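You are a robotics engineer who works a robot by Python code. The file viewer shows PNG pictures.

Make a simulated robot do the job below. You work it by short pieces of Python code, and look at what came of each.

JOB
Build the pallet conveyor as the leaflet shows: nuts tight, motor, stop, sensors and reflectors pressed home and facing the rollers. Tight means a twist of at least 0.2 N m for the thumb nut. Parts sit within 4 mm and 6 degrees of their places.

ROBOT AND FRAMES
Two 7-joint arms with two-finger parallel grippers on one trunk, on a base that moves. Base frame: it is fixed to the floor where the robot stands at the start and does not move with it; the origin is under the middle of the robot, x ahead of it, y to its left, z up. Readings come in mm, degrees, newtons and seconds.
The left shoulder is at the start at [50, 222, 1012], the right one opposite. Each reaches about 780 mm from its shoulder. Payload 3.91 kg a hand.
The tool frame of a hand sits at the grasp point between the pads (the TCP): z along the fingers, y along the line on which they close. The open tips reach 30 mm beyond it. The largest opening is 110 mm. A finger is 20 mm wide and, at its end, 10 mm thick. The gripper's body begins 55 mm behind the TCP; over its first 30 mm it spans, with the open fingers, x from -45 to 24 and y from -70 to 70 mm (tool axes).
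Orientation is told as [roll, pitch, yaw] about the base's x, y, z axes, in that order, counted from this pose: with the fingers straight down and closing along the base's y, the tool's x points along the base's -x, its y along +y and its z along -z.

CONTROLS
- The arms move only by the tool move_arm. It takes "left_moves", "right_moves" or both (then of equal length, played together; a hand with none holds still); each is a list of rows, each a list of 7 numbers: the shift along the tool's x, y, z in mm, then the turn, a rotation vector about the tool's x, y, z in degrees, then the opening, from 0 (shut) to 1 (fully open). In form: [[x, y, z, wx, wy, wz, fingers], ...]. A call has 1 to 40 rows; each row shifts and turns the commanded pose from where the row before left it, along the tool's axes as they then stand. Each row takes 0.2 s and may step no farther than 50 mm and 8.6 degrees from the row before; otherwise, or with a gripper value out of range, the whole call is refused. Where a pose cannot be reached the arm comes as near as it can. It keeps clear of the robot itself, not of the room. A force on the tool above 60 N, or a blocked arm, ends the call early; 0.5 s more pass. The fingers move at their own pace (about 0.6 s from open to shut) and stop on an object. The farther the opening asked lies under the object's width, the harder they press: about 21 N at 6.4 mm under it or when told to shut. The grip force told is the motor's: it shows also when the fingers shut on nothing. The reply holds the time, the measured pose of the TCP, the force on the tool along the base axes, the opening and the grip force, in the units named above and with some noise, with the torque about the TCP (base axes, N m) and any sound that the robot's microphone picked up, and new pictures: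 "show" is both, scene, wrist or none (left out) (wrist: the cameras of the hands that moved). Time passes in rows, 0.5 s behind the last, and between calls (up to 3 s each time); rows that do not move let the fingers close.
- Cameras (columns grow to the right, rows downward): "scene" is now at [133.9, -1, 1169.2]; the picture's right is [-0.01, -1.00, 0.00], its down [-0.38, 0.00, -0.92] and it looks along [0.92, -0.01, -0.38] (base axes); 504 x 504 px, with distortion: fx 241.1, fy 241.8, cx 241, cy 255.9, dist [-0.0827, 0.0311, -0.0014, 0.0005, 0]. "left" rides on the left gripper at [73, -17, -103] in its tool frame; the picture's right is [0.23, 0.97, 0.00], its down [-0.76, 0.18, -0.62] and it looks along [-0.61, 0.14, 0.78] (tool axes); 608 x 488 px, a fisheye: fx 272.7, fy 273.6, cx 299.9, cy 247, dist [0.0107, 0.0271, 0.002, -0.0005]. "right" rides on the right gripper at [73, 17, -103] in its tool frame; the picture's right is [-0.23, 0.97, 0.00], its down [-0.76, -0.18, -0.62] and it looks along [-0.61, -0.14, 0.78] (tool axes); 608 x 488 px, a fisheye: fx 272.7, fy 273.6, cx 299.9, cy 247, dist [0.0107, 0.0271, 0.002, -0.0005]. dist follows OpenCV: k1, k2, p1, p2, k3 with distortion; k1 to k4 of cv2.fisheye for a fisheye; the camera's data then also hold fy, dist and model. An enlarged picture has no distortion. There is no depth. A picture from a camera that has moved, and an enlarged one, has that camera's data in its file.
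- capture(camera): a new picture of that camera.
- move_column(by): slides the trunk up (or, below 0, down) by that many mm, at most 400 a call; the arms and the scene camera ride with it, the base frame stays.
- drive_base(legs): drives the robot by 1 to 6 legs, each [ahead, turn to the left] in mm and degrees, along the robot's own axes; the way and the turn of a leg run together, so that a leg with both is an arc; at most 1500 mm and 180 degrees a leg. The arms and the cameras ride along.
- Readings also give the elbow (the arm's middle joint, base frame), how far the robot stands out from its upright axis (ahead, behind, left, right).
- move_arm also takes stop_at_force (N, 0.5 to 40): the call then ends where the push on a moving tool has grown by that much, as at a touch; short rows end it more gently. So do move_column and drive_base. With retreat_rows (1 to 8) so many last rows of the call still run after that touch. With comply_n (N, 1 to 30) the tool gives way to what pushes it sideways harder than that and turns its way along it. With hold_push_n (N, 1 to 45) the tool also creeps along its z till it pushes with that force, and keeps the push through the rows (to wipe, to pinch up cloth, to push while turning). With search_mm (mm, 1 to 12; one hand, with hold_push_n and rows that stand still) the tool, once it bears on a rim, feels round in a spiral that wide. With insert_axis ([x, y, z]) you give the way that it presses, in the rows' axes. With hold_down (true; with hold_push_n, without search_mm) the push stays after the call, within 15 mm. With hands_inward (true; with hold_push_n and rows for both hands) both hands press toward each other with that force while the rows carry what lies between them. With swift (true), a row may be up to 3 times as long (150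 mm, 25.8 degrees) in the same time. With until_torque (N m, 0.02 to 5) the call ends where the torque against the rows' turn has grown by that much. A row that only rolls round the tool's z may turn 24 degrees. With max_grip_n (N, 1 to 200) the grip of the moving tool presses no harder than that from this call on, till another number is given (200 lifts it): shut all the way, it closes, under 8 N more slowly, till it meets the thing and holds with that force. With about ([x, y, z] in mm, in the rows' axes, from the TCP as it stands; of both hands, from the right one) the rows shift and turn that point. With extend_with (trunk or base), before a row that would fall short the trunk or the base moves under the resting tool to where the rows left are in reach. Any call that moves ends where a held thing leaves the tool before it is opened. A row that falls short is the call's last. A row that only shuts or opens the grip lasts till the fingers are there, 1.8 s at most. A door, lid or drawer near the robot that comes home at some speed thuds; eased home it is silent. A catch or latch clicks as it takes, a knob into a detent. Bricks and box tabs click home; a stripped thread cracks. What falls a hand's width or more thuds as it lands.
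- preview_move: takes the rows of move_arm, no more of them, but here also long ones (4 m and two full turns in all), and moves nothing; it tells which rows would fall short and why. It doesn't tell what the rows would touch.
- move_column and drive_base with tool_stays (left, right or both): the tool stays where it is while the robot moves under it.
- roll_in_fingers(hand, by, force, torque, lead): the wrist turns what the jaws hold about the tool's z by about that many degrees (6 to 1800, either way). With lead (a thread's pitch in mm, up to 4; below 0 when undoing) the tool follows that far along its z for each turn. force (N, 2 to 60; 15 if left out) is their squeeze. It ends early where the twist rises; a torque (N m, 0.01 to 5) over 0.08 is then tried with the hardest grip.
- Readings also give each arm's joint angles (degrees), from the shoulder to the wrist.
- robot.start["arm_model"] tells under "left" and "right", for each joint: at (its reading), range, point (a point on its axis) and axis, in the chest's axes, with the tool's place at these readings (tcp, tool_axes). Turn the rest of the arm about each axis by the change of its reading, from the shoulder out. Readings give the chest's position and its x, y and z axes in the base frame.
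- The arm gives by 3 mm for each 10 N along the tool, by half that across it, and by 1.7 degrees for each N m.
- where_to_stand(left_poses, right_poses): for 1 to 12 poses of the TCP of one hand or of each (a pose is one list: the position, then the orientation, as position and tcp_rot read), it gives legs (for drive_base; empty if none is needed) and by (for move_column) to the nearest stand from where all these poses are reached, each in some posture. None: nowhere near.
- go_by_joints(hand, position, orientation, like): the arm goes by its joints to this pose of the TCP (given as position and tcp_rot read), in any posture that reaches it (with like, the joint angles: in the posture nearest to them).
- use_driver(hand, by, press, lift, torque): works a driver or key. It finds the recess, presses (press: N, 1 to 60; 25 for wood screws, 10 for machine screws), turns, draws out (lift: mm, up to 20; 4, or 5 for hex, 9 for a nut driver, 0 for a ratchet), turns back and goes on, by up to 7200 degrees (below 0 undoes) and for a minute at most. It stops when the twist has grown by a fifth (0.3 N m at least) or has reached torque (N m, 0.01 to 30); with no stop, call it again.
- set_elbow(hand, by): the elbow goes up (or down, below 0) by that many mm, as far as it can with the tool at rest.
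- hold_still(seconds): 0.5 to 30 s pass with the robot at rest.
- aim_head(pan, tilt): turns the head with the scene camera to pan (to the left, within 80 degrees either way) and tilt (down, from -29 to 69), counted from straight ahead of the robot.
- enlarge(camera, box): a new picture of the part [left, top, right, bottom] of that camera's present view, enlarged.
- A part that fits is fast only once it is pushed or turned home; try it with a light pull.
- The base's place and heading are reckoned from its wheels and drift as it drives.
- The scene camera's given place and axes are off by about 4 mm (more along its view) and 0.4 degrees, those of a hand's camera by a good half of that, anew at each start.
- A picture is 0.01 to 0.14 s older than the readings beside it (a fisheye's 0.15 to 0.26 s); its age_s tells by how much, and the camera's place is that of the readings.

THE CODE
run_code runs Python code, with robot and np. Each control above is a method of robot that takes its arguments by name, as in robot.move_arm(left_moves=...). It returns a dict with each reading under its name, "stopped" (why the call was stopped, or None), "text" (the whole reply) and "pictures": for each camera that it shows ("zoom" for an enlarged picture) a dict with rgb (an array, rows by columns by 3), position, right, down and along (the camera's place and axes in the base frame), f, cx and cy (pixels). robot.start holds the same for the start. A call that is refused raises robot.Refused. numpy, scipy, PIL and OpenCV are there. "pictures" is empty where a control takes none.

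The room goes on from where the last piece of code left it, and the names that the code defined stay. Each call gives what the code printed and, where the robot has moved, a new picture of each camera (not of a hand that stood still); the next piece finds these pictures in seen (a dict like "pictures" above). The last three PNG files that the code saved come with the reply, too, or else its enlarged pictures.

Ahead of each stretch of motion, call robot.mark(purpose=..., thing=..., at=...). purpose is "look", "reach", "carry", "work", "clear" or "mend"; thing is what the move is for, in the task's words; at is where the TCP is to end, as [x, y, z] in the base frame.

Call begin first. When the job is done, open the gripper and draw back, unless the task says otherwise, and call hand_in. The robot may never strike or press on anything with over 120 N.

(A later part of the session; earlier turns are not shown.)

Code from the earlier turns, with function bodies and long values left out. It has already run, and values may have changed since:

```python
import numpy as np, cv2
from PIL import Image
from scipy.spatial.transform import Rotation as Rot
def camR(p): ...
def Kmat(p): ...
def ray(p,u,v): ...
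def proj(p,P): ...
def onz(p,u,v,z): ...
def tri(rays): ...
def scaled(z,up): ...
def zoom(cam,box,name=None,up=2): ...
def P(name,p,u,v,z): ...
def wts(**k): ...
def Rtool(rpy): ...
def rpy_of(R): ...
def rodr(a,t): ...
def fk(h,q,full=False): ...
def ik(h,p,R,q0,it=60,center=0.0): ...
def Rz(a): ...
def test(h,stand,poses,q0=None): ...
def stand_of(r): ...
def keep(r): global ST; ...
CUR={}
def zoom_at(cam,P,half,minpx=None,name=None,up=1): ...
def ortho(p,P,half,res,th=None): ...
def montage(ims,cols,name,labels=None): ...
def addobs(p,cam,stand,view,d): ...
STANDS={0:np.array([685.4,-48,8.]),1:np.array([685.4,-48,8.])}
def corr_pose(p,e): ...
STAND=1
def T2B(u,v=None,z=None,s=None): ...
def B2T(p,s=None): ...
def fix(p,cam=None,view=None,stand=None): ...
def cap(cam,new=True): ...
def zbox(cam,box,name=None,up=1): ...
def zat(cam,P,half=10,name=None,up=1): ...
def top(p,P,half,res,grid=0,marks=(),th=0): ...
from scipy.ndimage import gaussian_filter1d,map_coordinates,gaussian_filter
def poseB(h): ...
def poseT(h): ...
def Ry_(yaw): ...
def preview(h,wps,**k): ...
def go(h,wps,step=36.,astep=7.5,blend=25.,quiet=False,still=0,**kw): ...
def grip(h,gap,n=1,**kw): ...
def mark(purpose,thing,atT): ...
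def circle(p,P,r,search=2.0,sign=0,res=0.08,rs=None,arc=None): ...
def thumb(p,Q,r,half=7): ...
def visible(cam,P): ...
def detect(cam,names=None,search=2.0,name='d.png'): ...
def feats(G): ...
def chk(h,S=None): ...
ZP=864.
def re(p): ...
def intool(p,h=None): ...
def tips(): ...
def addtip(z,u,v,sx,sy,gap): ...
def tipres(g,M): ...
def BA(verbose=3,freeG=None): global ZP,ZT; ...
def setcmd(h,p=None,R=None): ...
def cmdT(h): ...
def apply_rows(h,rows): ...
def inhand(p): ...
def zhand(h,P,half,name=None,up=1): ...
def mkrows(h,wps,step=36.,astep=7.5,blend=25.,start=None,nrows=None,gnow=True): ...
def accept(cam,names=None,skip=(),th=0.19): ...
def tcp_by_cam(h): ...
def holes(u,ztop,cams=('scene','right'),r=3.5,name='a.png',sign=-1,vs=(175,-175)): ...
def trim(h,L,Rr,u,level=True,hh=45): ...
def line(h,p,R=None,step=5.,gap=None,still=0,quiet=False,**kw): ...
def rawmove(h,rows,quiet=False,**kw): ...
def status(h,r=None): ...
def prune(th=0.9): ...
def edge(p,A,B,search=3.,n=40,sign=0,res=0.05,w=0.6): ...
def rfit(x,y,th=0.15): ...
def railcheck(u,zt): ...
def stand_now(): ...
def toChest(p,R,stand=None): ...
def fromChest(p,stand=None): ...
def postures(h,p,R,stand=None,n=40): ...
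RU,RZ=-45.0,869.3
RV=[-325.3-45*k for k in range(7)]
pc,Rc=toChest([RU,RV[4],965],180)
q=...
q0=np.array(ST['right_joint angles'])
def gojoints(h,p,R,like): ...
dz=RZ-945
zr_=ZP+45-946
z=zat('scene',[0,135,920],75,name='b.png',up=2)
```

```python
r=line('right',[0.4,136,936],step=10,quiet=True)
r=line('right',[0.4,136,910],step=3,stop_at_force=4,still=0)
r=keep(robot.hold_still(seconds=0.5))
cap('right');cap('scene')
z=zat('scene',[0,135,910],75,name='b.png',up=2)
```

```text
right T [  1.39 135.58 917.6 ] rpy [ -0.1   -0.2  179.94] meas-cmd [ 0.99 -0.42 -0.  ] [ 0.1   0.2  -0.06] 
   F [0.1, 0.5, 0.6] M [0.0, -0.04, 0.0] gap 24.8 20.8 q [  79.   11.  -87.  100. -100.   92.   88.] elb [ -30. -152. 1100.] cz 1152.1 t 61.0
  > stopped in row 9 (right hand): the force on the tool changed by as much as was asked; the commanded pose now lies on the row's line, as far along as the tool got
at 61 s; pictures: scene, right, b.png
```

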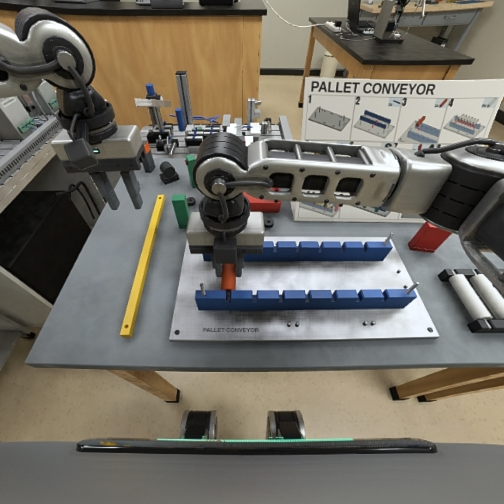

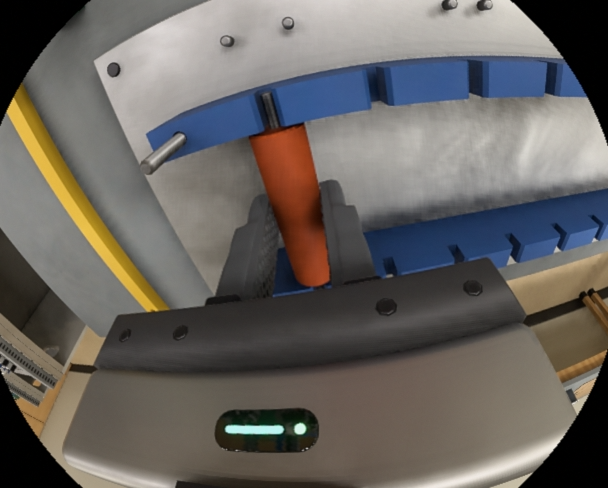

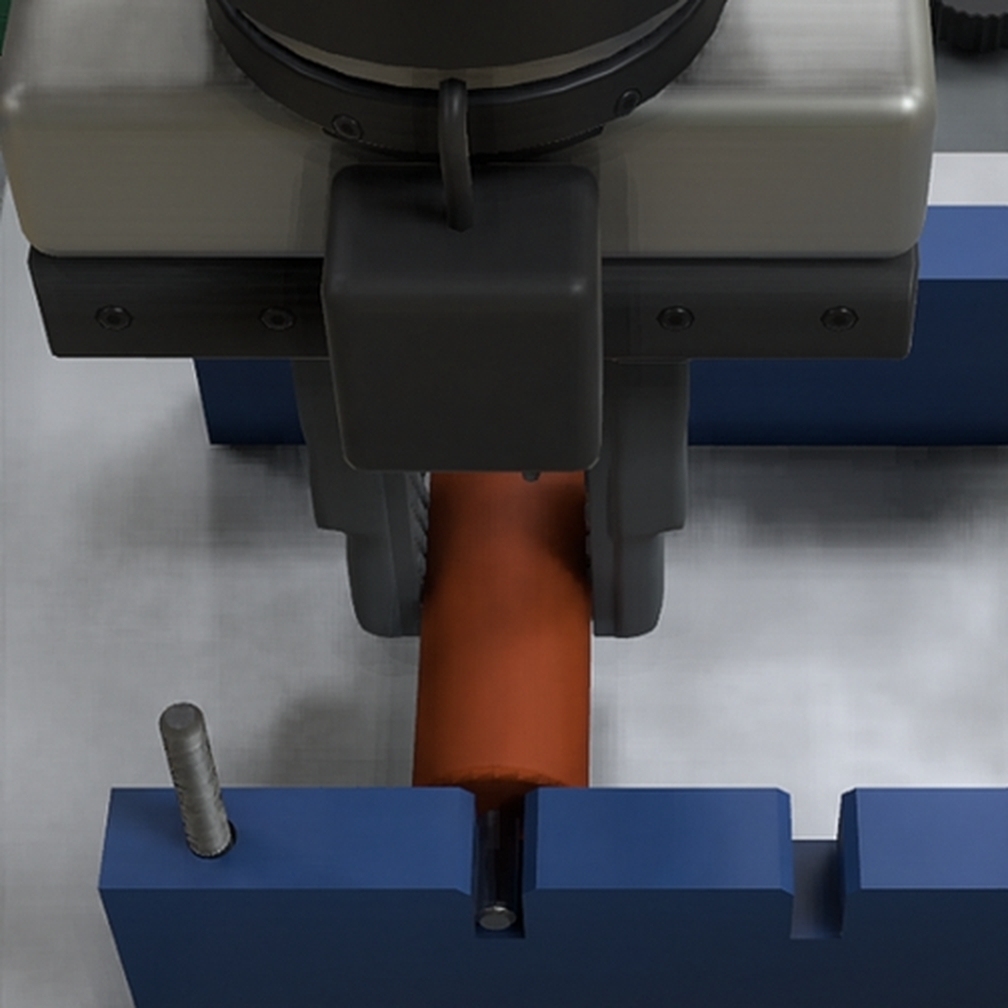

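```python
def roller(k,vs,name='white roller'):
    p,_=cmdT('right')
    mark('clear','roller',[p[0],p[1],985]);grip('right',33,quiet=True)
    mark('reach',name,[RU,RV[k]+1,891.5])
    r=go('right',[([p[0],p[1],988],180),([RU,RV[k]+1,988],180),([RU,RV[k]+1,930],180)],step=42,blend=40,quiet=True)
    if r['stopped']: return False
    r=go('right',[([RU,RV[k]+1,891.5],180)],step=20,quiet=True)
    if r['stopped']: return False
    r=grip('right',0)
    if not 23<r['right_finger_gap']<27: return False
    mark('carry',name,[0,vs,917.5])
    r=go('right',[([RU,RV[k]+1,990],180),([0.2,vs+1,990],180),([0.2,vs+1,938],180)],step=42,blend=40,quiet=True)
    if r['stopped']: return False
    r=line('right',[0.2,vs+1,911],step=4,stop_at_force=4)
    return abs(poseT('right')[0][2]-917.5)<2.2
print(roller(0,90))
cap('scene');z=zat('scene',[0,90,910],85,name='b.png',up=2)
```

```text
right T [ -46.31 -324.45  892.  ] rpy [ -0.1   -0.2  179.94] meas-cmd [-1.31 -0.15  0.5 ] [ 0.1   0.2  -0.06] 
   F [-0.2, -1.2, 0.0] M [0.01, 0.01, -0.02] gap 24.9 21.1 q [ 65.  92. -80. 114. -95.  76.  22.] elb [-310. -413. 1151.] cz 1152.2 t 67.8
right T [  0.45  92.09 917.3 ] rpy [ -0.1   -0.2  179.94] meas-cmd [ 0.25  1.09 -0.  ] [ 0.1   0.2  -0.06] 
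   F [0.0, 0.2, 0.3] M [0.01, 0.0, -0.01] gap 24.9 20.6 q [  78.   20.  -86.  107. -101.   93.   86.] elb [ -38. -200. 1097.] cz 1154.5 t 73.4
  > stopped in row 7 (right hand): the force on the tool changed by as much as was asked; the commanded pose now lies on the row's line, as far along as the tool got
True
at 73 s; pictures: scene, right, b.png
```

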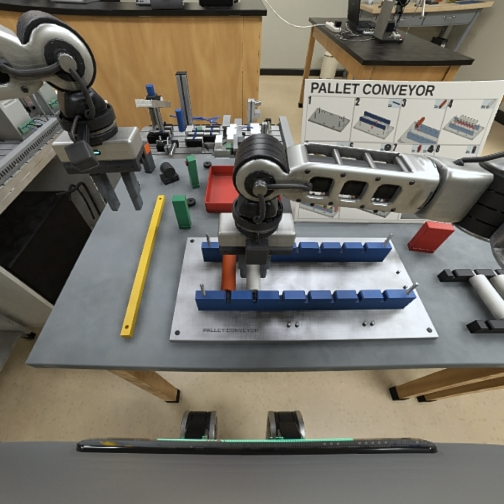

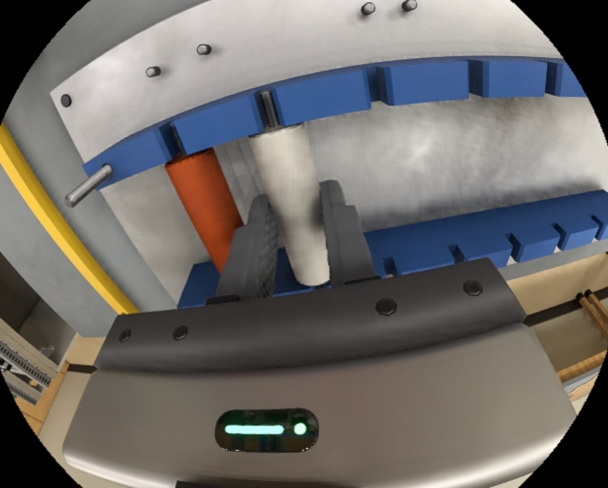

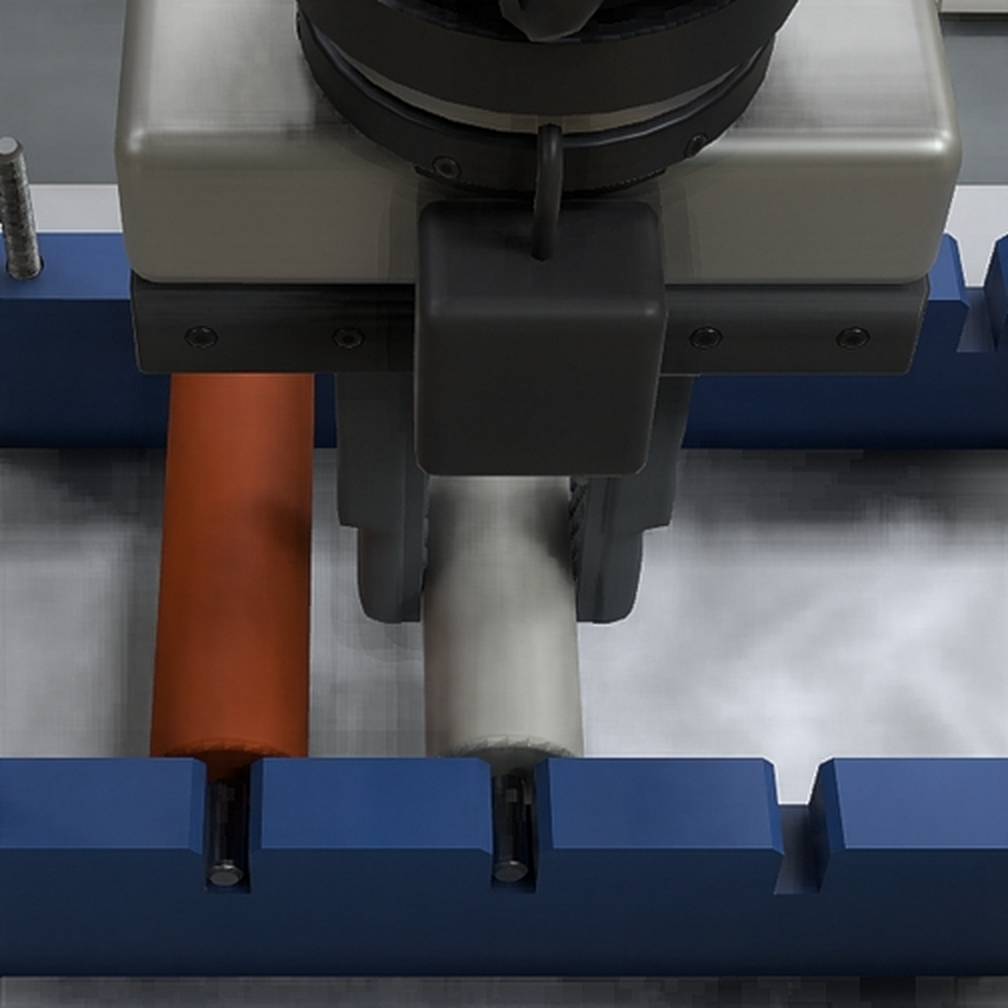

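```python
for k,vs in((1,45),(2,0),(3,-45)):
    ok=roller(k,vs);print(k,ok)
    if not ok: break
cap('scene');z=zat('scene',[0,0,910],120,name='b.png',up=2)
```

```text
right T [ -45.66 -369.67  891.  ] rpy [ -0.1   -0.2  179.94] meas-cmd [-0.66 -0.37 -0.5 ] [ 0.1   0.2  -0.06] 
   F [0.1, 0.1, 0.2] M [0.0, -0.05, 0.0] gap 24.7 21.1 q [ 64.  94. -79. 107. -93.  75.  13.] elb [-318. -407. 1161.] cz 1154.5 t 79.5
right T [ -0.84  46.03 930.2 ] rpy [  0.    -0.2  179.94] meas-cmd [-1.04  0.03 -0.  ] [ 0.    0.2  -0.06] 
   F [-0.2, -1.7, -0.4] M [-0.06, -0.02, 0.03] gap 24.7 21.1 q [  77.   28.  -83.  113. -100.   96.   83.] elb [ -52. -235. 1098.] cz 1154.2 t 84.4
  > stopped in row 4 (right hand): the force on the tool changed by as much as was asked; the commanded pose now lies on the row's line, as far along as the tool got
1 False
at 84 s; pictures: scene, right, b.png
```

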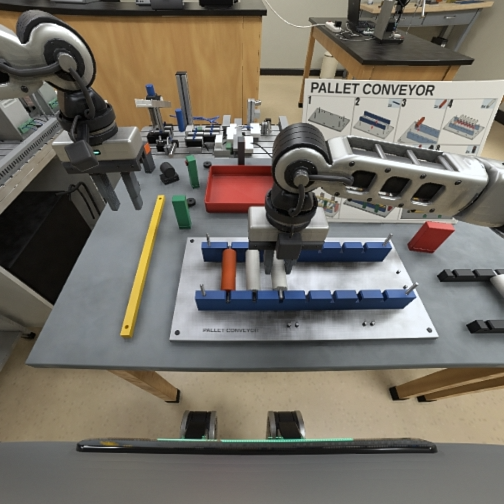

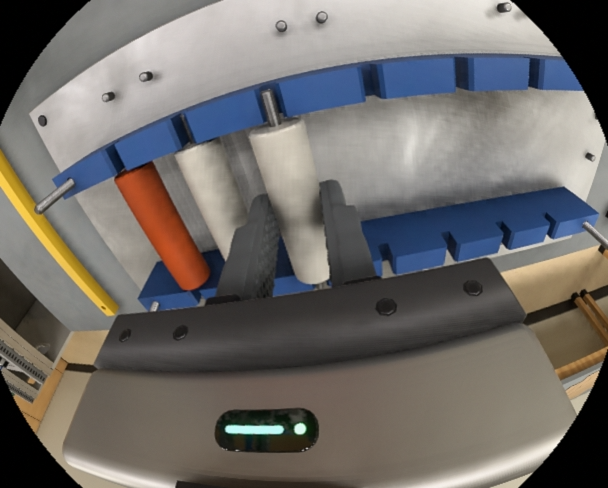

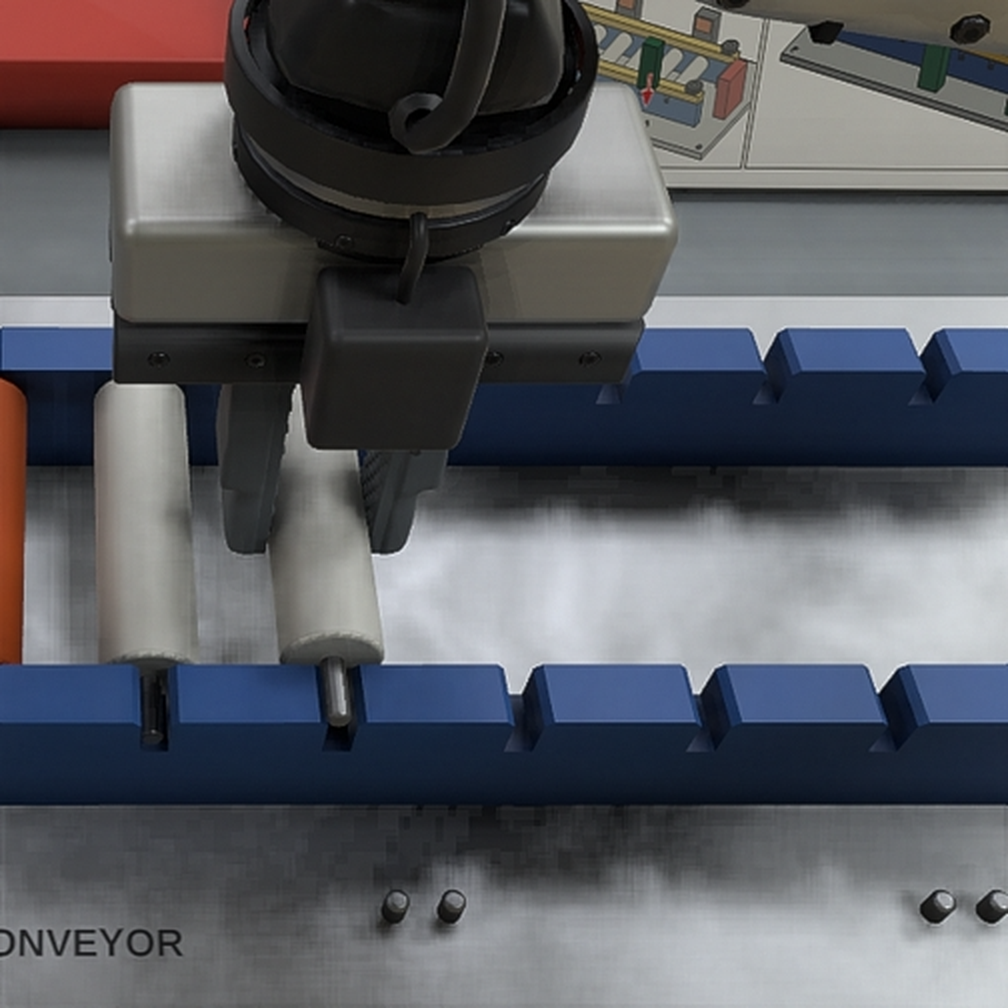

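```python
r=keep(robot.hold_still(seconds=0.5));status('right');cap('right')
z=zhand('right',[-50,0,-24],25);z2=zhand('right',[50,0,-24],25)
montage([top(z,np.array([-52,0,-23.5]),(18,20),.07,grid=5),top(z2,np.array([52,0,-23.5]),(18,20),.07,grid=5)],2,'a.png')
```

```text
right T [ -0.84  46.03 930.3 ] rpy [  0.    -0.2  179.94] meas-cmd [-1.04  0.03  0.1 ] [ 0.    0.2  -0.06] 
   F [-0.4, -2.7, -1.2] M [-0.06, 0.01, 0.06] gap 24.7 21.6 q [  77.   28.  -83.  113. -100.   96.   83.] elb [ -52. -235. 1098.] cz 1154.2 t 84.9
at 85 s; pictures: scene, a.png
```

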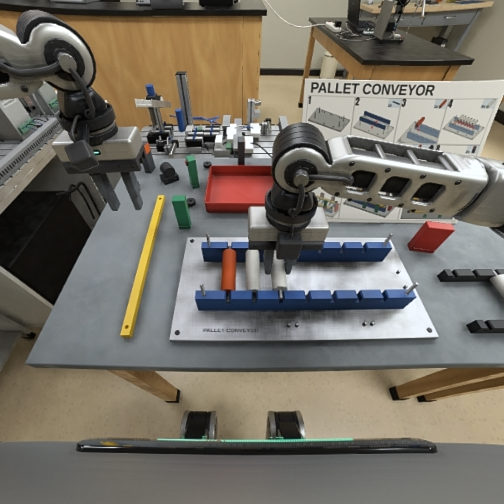

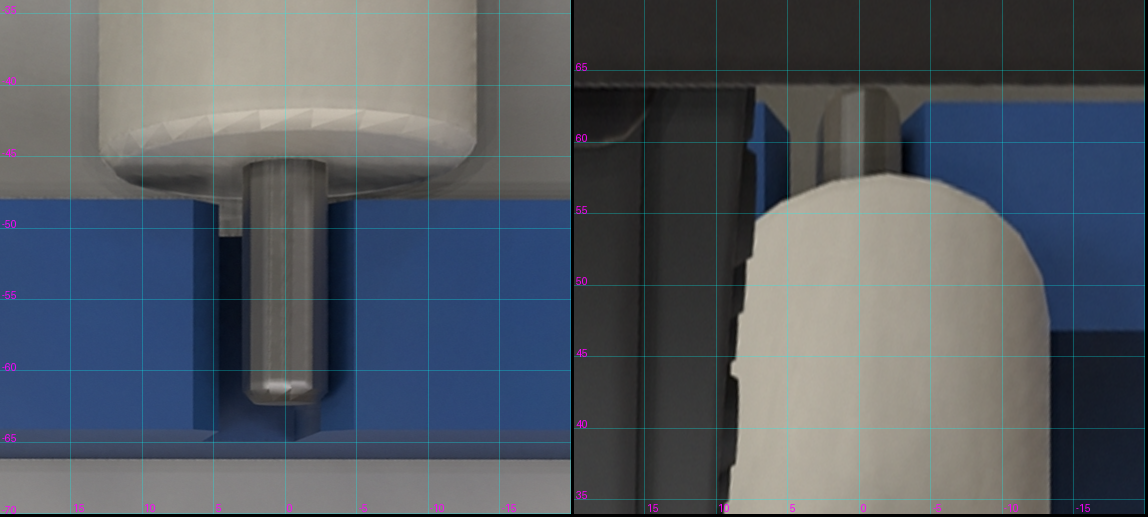

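```python
r=line('right',[0.6,44.8,930.3],quiet=True)
r=line('right',[0.6,44.8,911],step=4,stop_at_force=6)
```

```text
right T [  0.94  46.48 919.4 ] rpy [ -0.1   -0.2  179.94] meas-cmd [ 0.34  1.68 -0.  ] [ 0.1   0.2  -0.06] 
   F [0.7, -0.3, 0.1] M [0.05, -0.04, -0.02] gap 24.7 21.0 q [  76.   28.  -84.  112. -101.   94.   83.] elb [ -54. -235. 1091.] cz 1154.2 t 87.0
  > stopped in row 5 (right hand): the force on the tool changed by as much as was asked; the commanded pose now lies on the row's line, as far along as the tool got
at 87 s; pictures: scene, right
```

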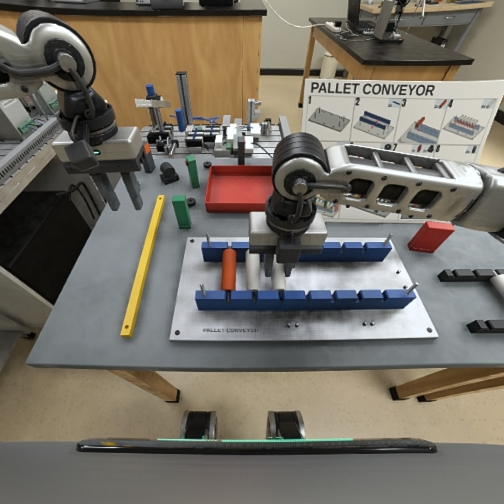

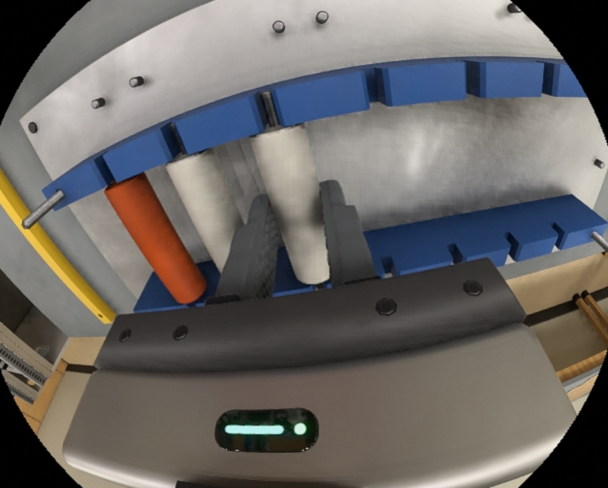

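```python
def slot_offset(zc):
    cap('right');zr_=ZP+45-zc
    z=zhand('right',[-55,15,zr_],35)
    ys=np.arange(2,44,.05);prof=0
    for x in np.linspace(-60,-51,12):
        uv=proj(z,np.c_[ys*0+x,ys,ys*0+zr_]);prof=prof+np.stack([map_coordinates(z['rgb'][...,j].astype(float),[uv[:,1],uv[:,0]],order=1) for j in range(3)],1)/12
    g=np.abs(gaussian_filter1d(prof.sum(1),3,order=1))*20;i0=np.searchsorted(ys,22.5);th=25
    def peak(d):
        i=i0
        while 0<i<len(ys)-1 and g[i]<th: i+=d
        while 0<i<len(ys)-1 and g[i+d]>g[i]: i+=d
        return ys[i]
    a,b=peak(-1),peak(1)
    e=edge(z,[-47,12,zr_],[-47,33,zr_],search=2.5,n=8);xin=np.median(e[:,0])
    print('  land from %.2f to %.2f (%.1f wide), slot at %.2f, inner face at %.2f'%(a,b,b-a,(a+b)/2-22.5,xin))
    return (a+b)/2-22.5,b-a,xin
slot_offset(918.3)
def roller(k,vs,name='white roller'):
    p,_=cmdT('right')
    mark('clear','roller',[p[0],p[1],985]);grip('right',33,quiet=True)
    mark('reach',name,[RU,RV[k]+1,891.5])
    r=go('right',[([p[0],p[1],988],180),([RU,RV[k]+.8,988],180),([RU,RV[k]+.8,930],180)],step=42,blend=40,quiet=True)
    if r['stopped']: return False
    r=go('right',[([RU,RV[k]+.8,891.5],180)],step=20,quiet=True)
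    if r['stopped']: return False
    r=grip('right',0)
    if not 23<r['right_finger_gap']<27: return False
    mark('carry',name,[0,vs,917.5])
    r=go('right',[([RU,RV[k]+.8,990],180),([0.4,vs,990],180),([0.4,vs,942],180)],step=42,blend=40,quiet=True,still=3)
    if r['stopped']: return False
    dy,wd,xin=slot_offset(942)
    if abs(dy)>2.5 or not 32.5<wd<35.5 or abs(xin+47)>2: return False
    q=np.array([0.4-(xin+47.2),vs-dy,936]);line('right',q,step=8,quiet=True)
    r=line('right',[q[0],q[1],911],step=4,stop_at_force=6)
    return abs(poseT('right')[0][2]-917.8)<2.3
print(roller(2,0))
```

```text
land from 5.40 to 39.40 (34.0 wide), slot at -0.10, inner face at -46.55
right T [ -45.35 -414.35  891.8 ] rpy [  0.    -0.2  179.94] meas-cmd [-0.35  0.15  0.3 ] [ 0.    0.2  -0.06] 
   F [0.9, 0.0, -0.2] M [0.01, -0.01, 0.01] gap 25.1 21.4 q [ 62.  95. -78.  99. -90.  74.   4.] elb [-323. -414. 1161.] cz 1154.2 t 93.1
  land from 5.25 to 39.60 (34.3 wide), slot at -0.08, inner face at -46.80
right T [ -0.27   1.01 917.4 ] rpy [ -0.1   -0.2  179.94] meas-cmd [-0.27  0.94 -0.  ] [ 0.1   0.2  -0.06] 
   F [0.3, 0.3, 0.2] M [0.01, -0.01, 0.03] gap 25.1 21.2 q [  75.   37.  -82.  117. -101.   94.   78.] elb [ -75. -277. 1091.] cz 1153.7 t 99.7
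  > stopped in row 7 (right hand): the force on the tool changed by as much as was asked; the commanded pose now lies on the row's line, as far along as the tool got
True
at 100 s; pictures: scene, right, 437_zoom.png, 444_zoom.png
```

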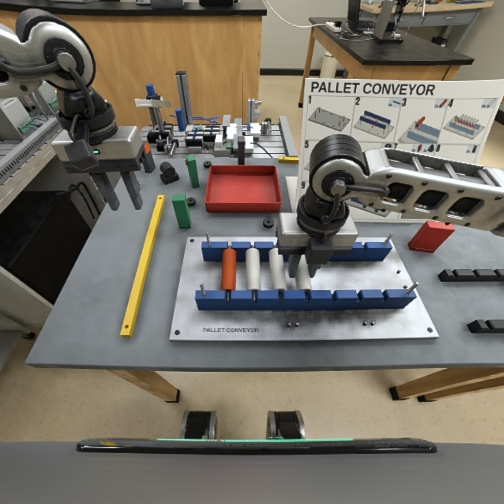

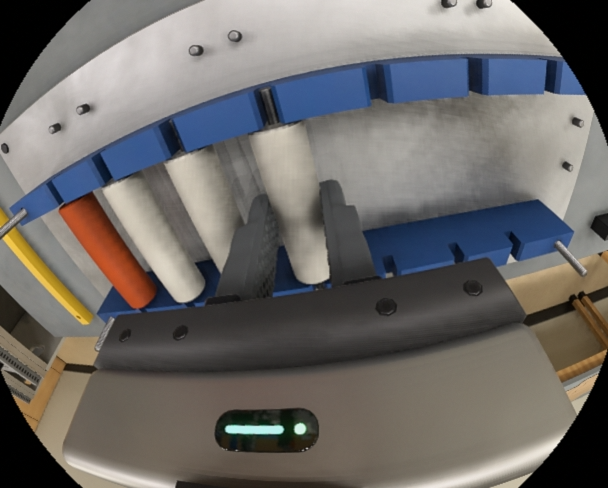

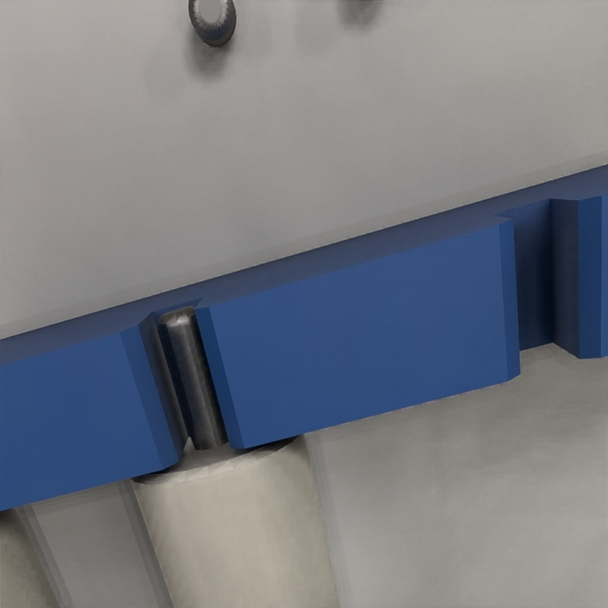

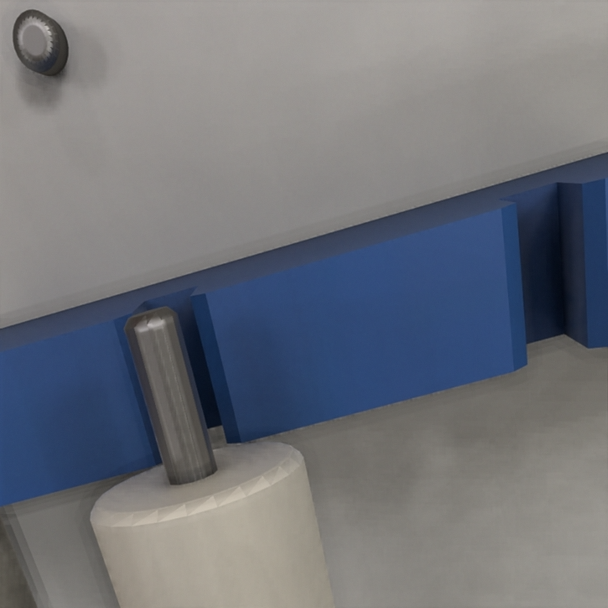

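```python
for k,vs in((3,-45),(5,-90)):
    ok=roller(k,vs);print(k,ok)
    if not ok: break
cap('scene');z=zat('scene',[0,0,910],150,name='b.png',up=2)
```

```text
right T [ -46.19 -460.78  890.4 ] rpy [ -0.1   -0.3  179.94] meas-cmd [-1.19 -1.28 -1.1 ] [ 0.1   0.3  -0.06] 
   F [-0.3, 0.0, 0.1] M [-0.02, 0.04, 0.03] gap 24.7 21.1 q [ 61.  94. -77.  88. -88.  74.  -6.] elb [-314. -414. 1159.] cz 1153.7 t 105.7
  land from 6.00 to 40.15 (34.1 wide), slot at 0.57, inner face at -47.40
right T [  0.27 -45.61 915.7 ] rpy [ -0.1   -0.2  179.94] meas-cmd [-0.33 -0.04 -0.  ] [ 0.1   0.2  -0.06] 
   F [-0.5, 2.1, 0.3] M [-0.02, 0.07, -0.02] gap 24.7 20.9 q [  70.   45.  -77.  120. -103.   96.   72.] elb [-107. -311. 1082.] cz 1155.6 t 112.2
  > stopped in row 7 (right hand): the force on the tool changed by as much as was asked; the commanded pose now lies on the row's line, as far along as the tool got
3 True
right T [ -46.55 -548.47  892.7 ] rpy [  0.    -0.2  179.94] meas-cmd [-1.55  1.03  1.2 ] [ 0.    0.2  -0.06] 
   F [0.2, -2.0, 0.8] M [-0.03, 0.0, 0.03] gap 24.7 20.9 q [ 56.  88. -69.  64. -85.  77. -25.] elb [-291. -406. 1143.] cz 1155.6 t 118.4
  land from 6.15 to 39.85 (33.7 wide), slot at 0.50, inner face at -48.10
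right T [  0.87 -89.01 922.5 ] rpy [ -0.1   -0.1  179.94] meas-cmd [-0.43  1.49 -0.  ] [ 0.1   0.1  -0.06] 
   F [-0.1, 0.2, 0.9] M [-0.02, -0.07, 0.0] gap 24.7 21.0 q [  63.   52.  -68.  121. -104.   98.   64.] elb [-142. -336. 1075.] cz 1158.8 t 125.0
  > stopped in row 7 (right hand): the force on the tool changed by as much as was asked; the commanded pose now lies on the row's line, as far along as the tool got
5 False
at 125 s; pictures: scene, right, b.png
```

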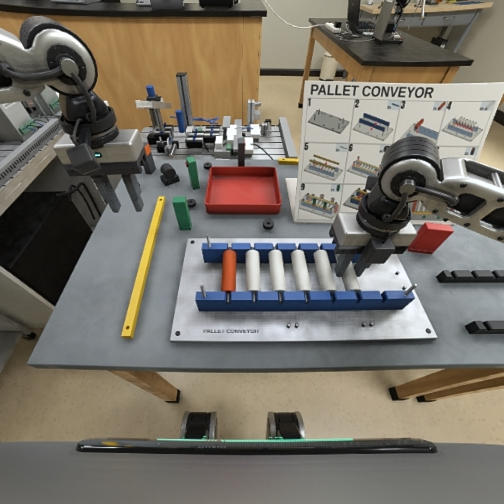

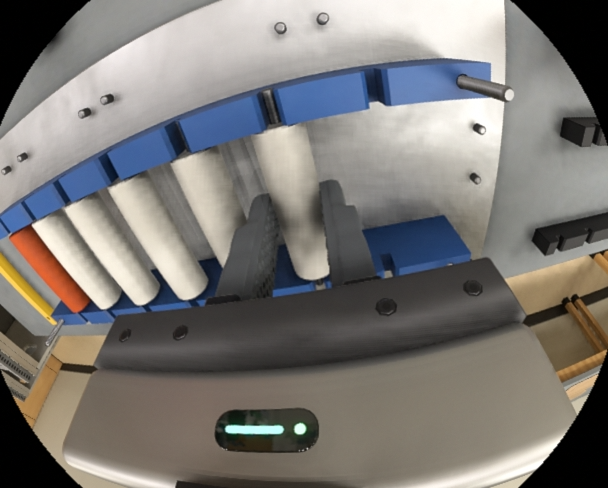

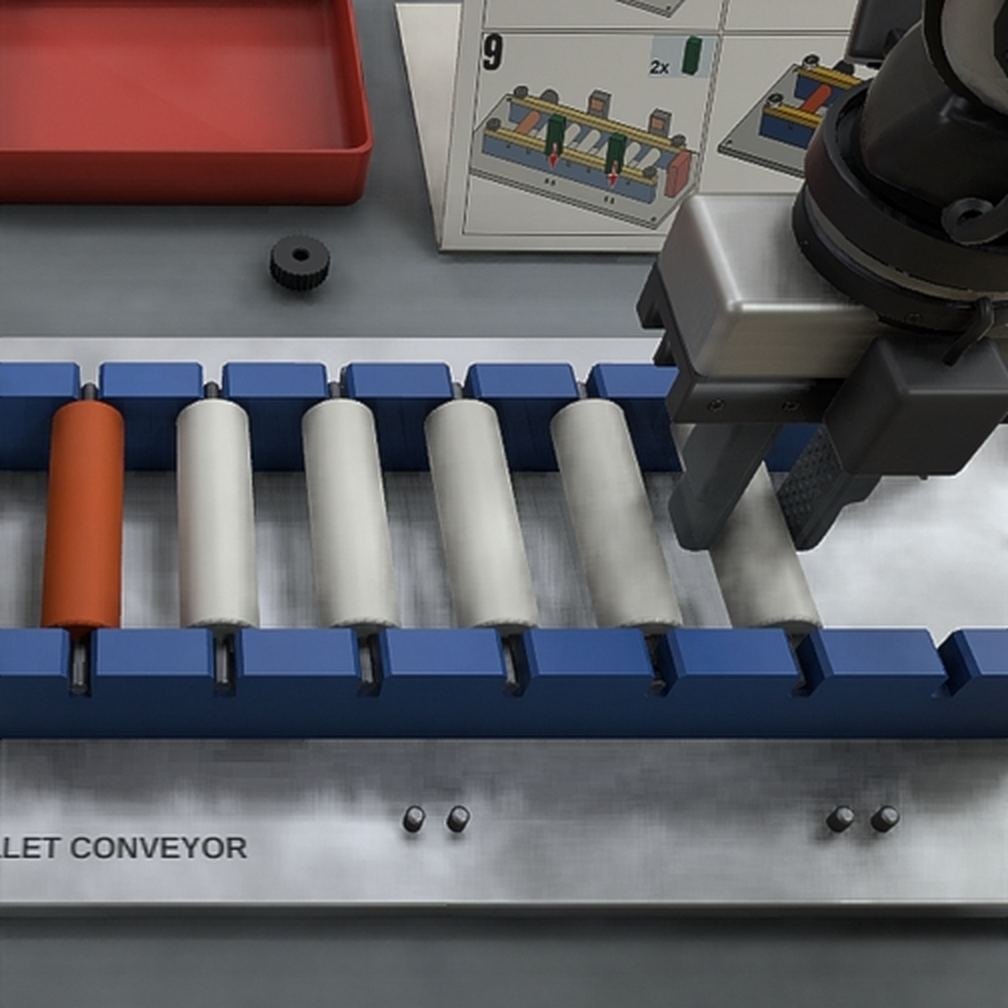

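```python
_so=slot_offset
def slot_offset(zc):
    dy,wd,xin=_so(zc); a=dy+22.5-wd/2; print('  near edge only',a-5.45); return a-5.45,34,xin
print(roller(6,-135))
cap('scene');z=zat('scene',[0,-60,910],130,name='b.png',up=2)
```

```text
right T [ -43.97 -592.86  891.4 ] rpy [ -0.1   -0.1  179.94] meas-cmd [ 1.03  1.64 -0.1 ] [ 0.1   0.1  -0.06] 
   F [0.6, -0.3, 0.6] M [0.03, 0.03, -0.02] gap 24.9 21.0 q [ 55.  80. -62.  44. -89.  81. -38.] elb [-256. -405. 1128.] cz 1158.8 t 131.3
right T [ -24.62 -376.56  988.9 ] rpy [  0.3    0.1  179.84] meas-cmd [0. 0. 0.] [0. 0. 0.] 
   F [-0.4, 0.9, -0.3] M [0.0, 0.0, 0.0] gap 0.1 16.5 q [ 59.  92. -56. 103. -88.  93.  11.] elb [-309. -413. 1165.] cz 1158.9 t 133.8
  > stopped in row 11 (right hand): the held thing left the tool; the commanded pose is now the measured one
False
at 134 s; pictures: scene, right, b.png
```

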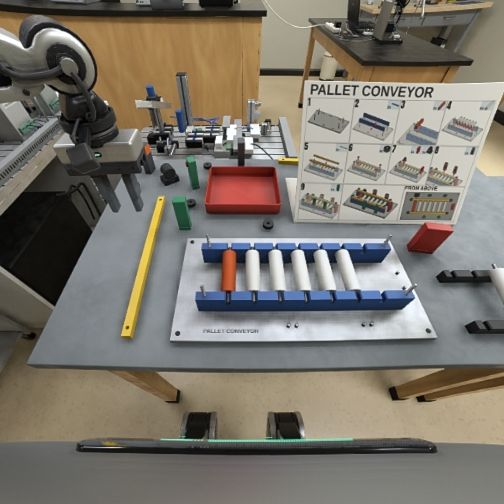

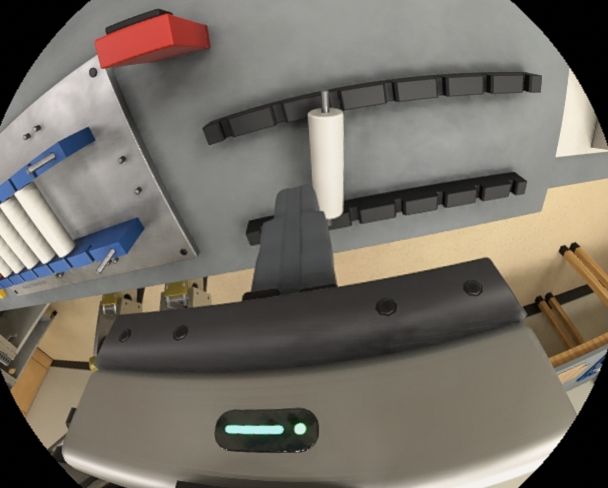

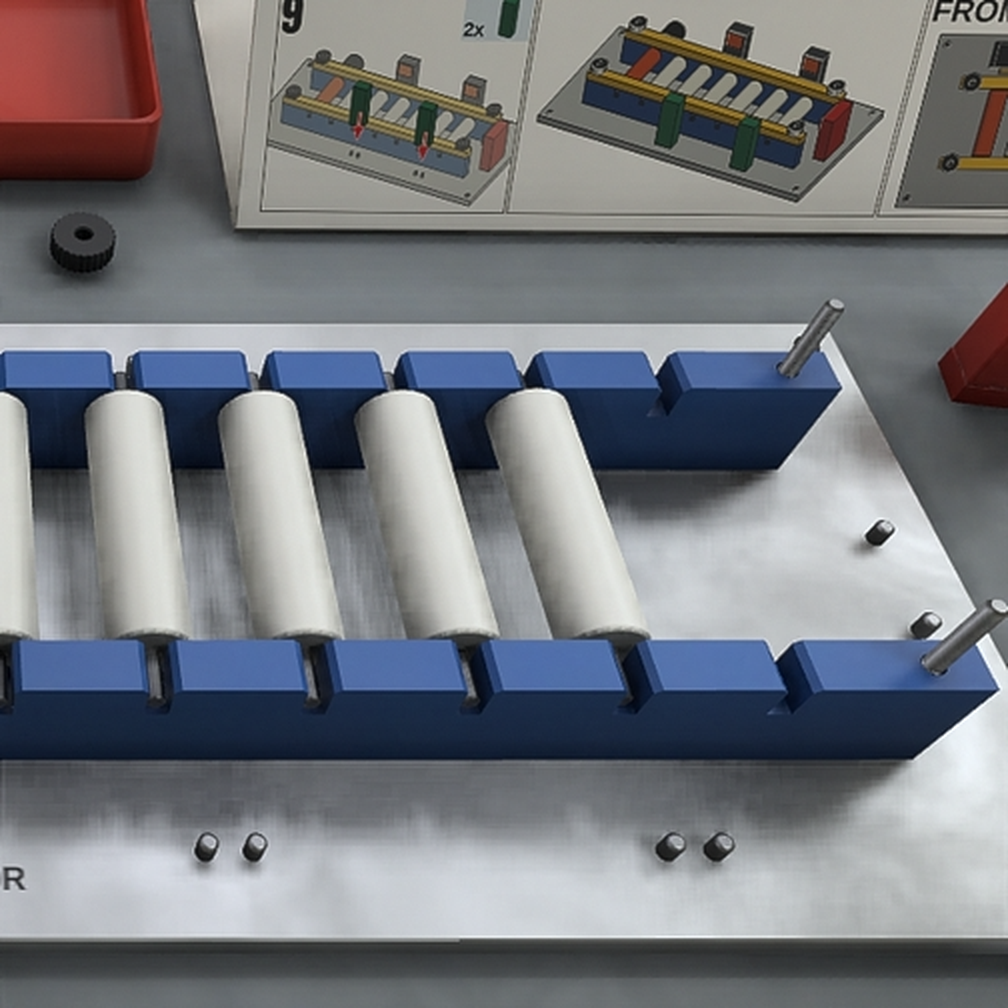

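```python
r=keep(robot.hold_still(seconds=1.0));status('right',r)
cap('right');cap('scene')
detect('right',search=3,name='b.png')
z=zat('right',[-45,-420,872],130);Image.fromarray(top(z,np.array([-45,-420,872.]),(85,130),.25,grid=10)).save('a.png')
Image.fromarray(CUR['right']['rgb']).save('c.png')
```

```text
right T [ -24.13 -376.72  989.7 ] rpy [  0.3    0.1  179.84] meas-cmd [ 0.48 -0.17  0.8 ] [0. 0. 0.] 
   F [-0.5, 0.9, 1.1] M [0.01, -0.01, 0.0] gap 0.1 16.6 q [ 59.  93. -56. 103. -88.  93.  11.] elb [-309. -413. 1165.] cz 1158.9 t 134.8
at 135 s; pictures: scene, b.png, a.png, c.png
```

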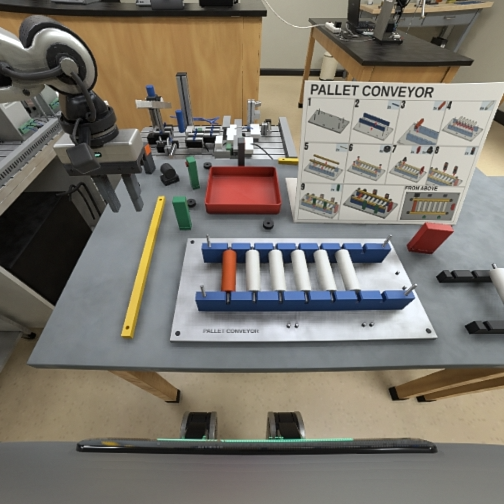

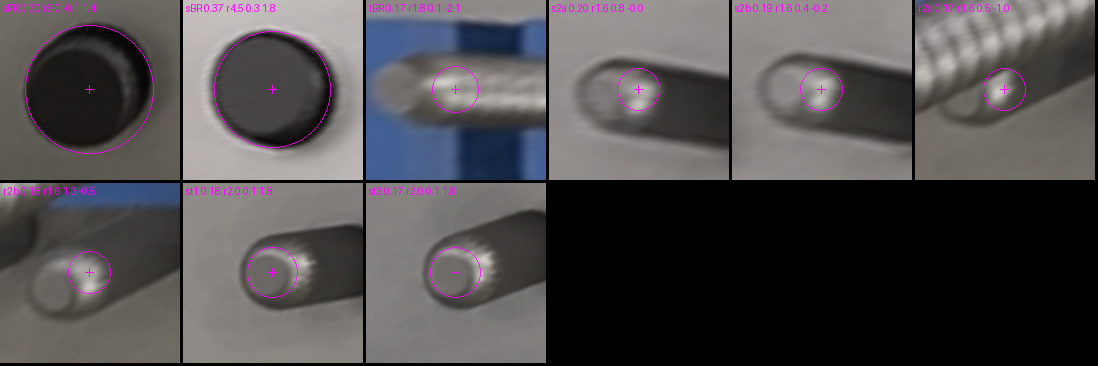

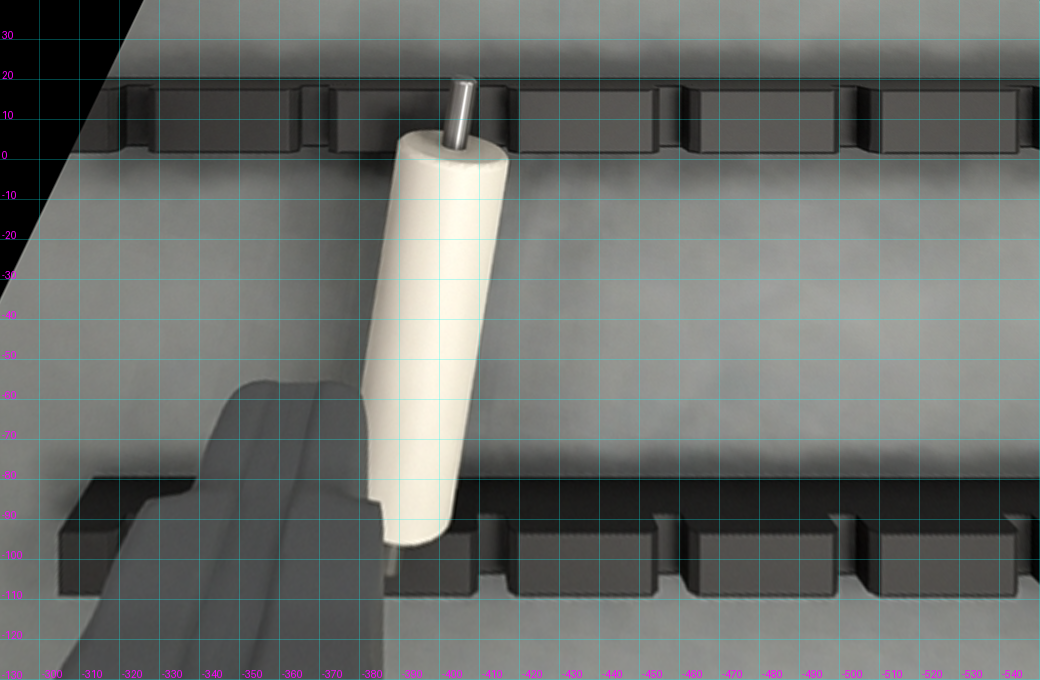

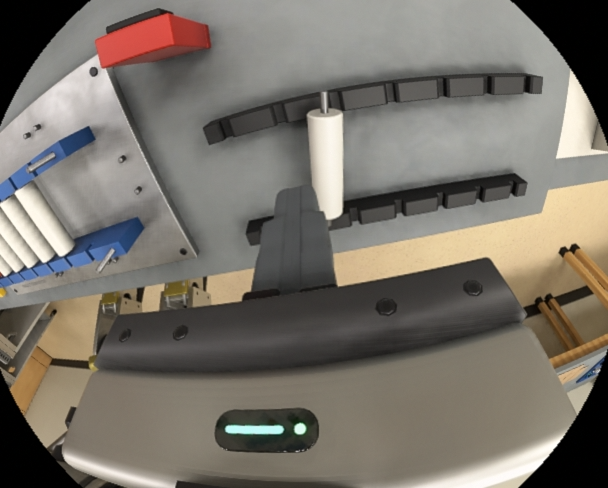

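```python
accept('right',names=['sBR','sFR','st1','st2'],th=.1);BA(1)
zv1=zat('right',[-40,-397,881],72,name='a.png',up=2)
def Rroll(hd,pitch): return Rz(hd)@Rot.from_euler('y',-pitch,degrees=True).as_matrix()@Ry_(180)
Rr=Rroll(-8.7,5.4);Cr=np.array([-39.5,-397.1,881])
mark('mend','last white roller',Cr-Rr[:,2]*17)
r=go('right',[(Cr-Rr[:,2]*70,Rr,44)],step=18,still=3)
cap('right');zv2=zat('right',[-40,-397,881],72,name='b.png',up=2)
z=zhand('right',[0,0,-70],75);Image.fromarray(top(z,np.array([0,0,-70.]),(70,40),.14,grid=5)).save('c.png')
```

```text
{'H': 76.89, 'hp': 7.6, 'tw': 9.77, 'pb': 1.09, 'tz': 29.63} ZP 861.56 0.72 stand 1 [689.33 -46.41   7.97] [0.37 0.35 0.07]
r36 [ 0.89 -0.33  0.25 -0.01  0.02  0.04] [0.13 0.06 0.06 0.08]
right T [ -45.09 -396.87  952.2 ] rpy [  0.     5.2  171.23] meas-cmd [ 0.92 -0.77  1.51] [ 0.03  0.2  -0.07] 
   F [0.8, -0.3, 0.8] M [0.01, -0.01, 0.04] gap 44.1 0.0 q [ 54. 101. -63. 107. -88.  75.  16.] elb [-348. -407. 1187.] cz 1158.9 t 136.4
at 136 s; pictures: scene, right, a.png, b.png, c.png
```

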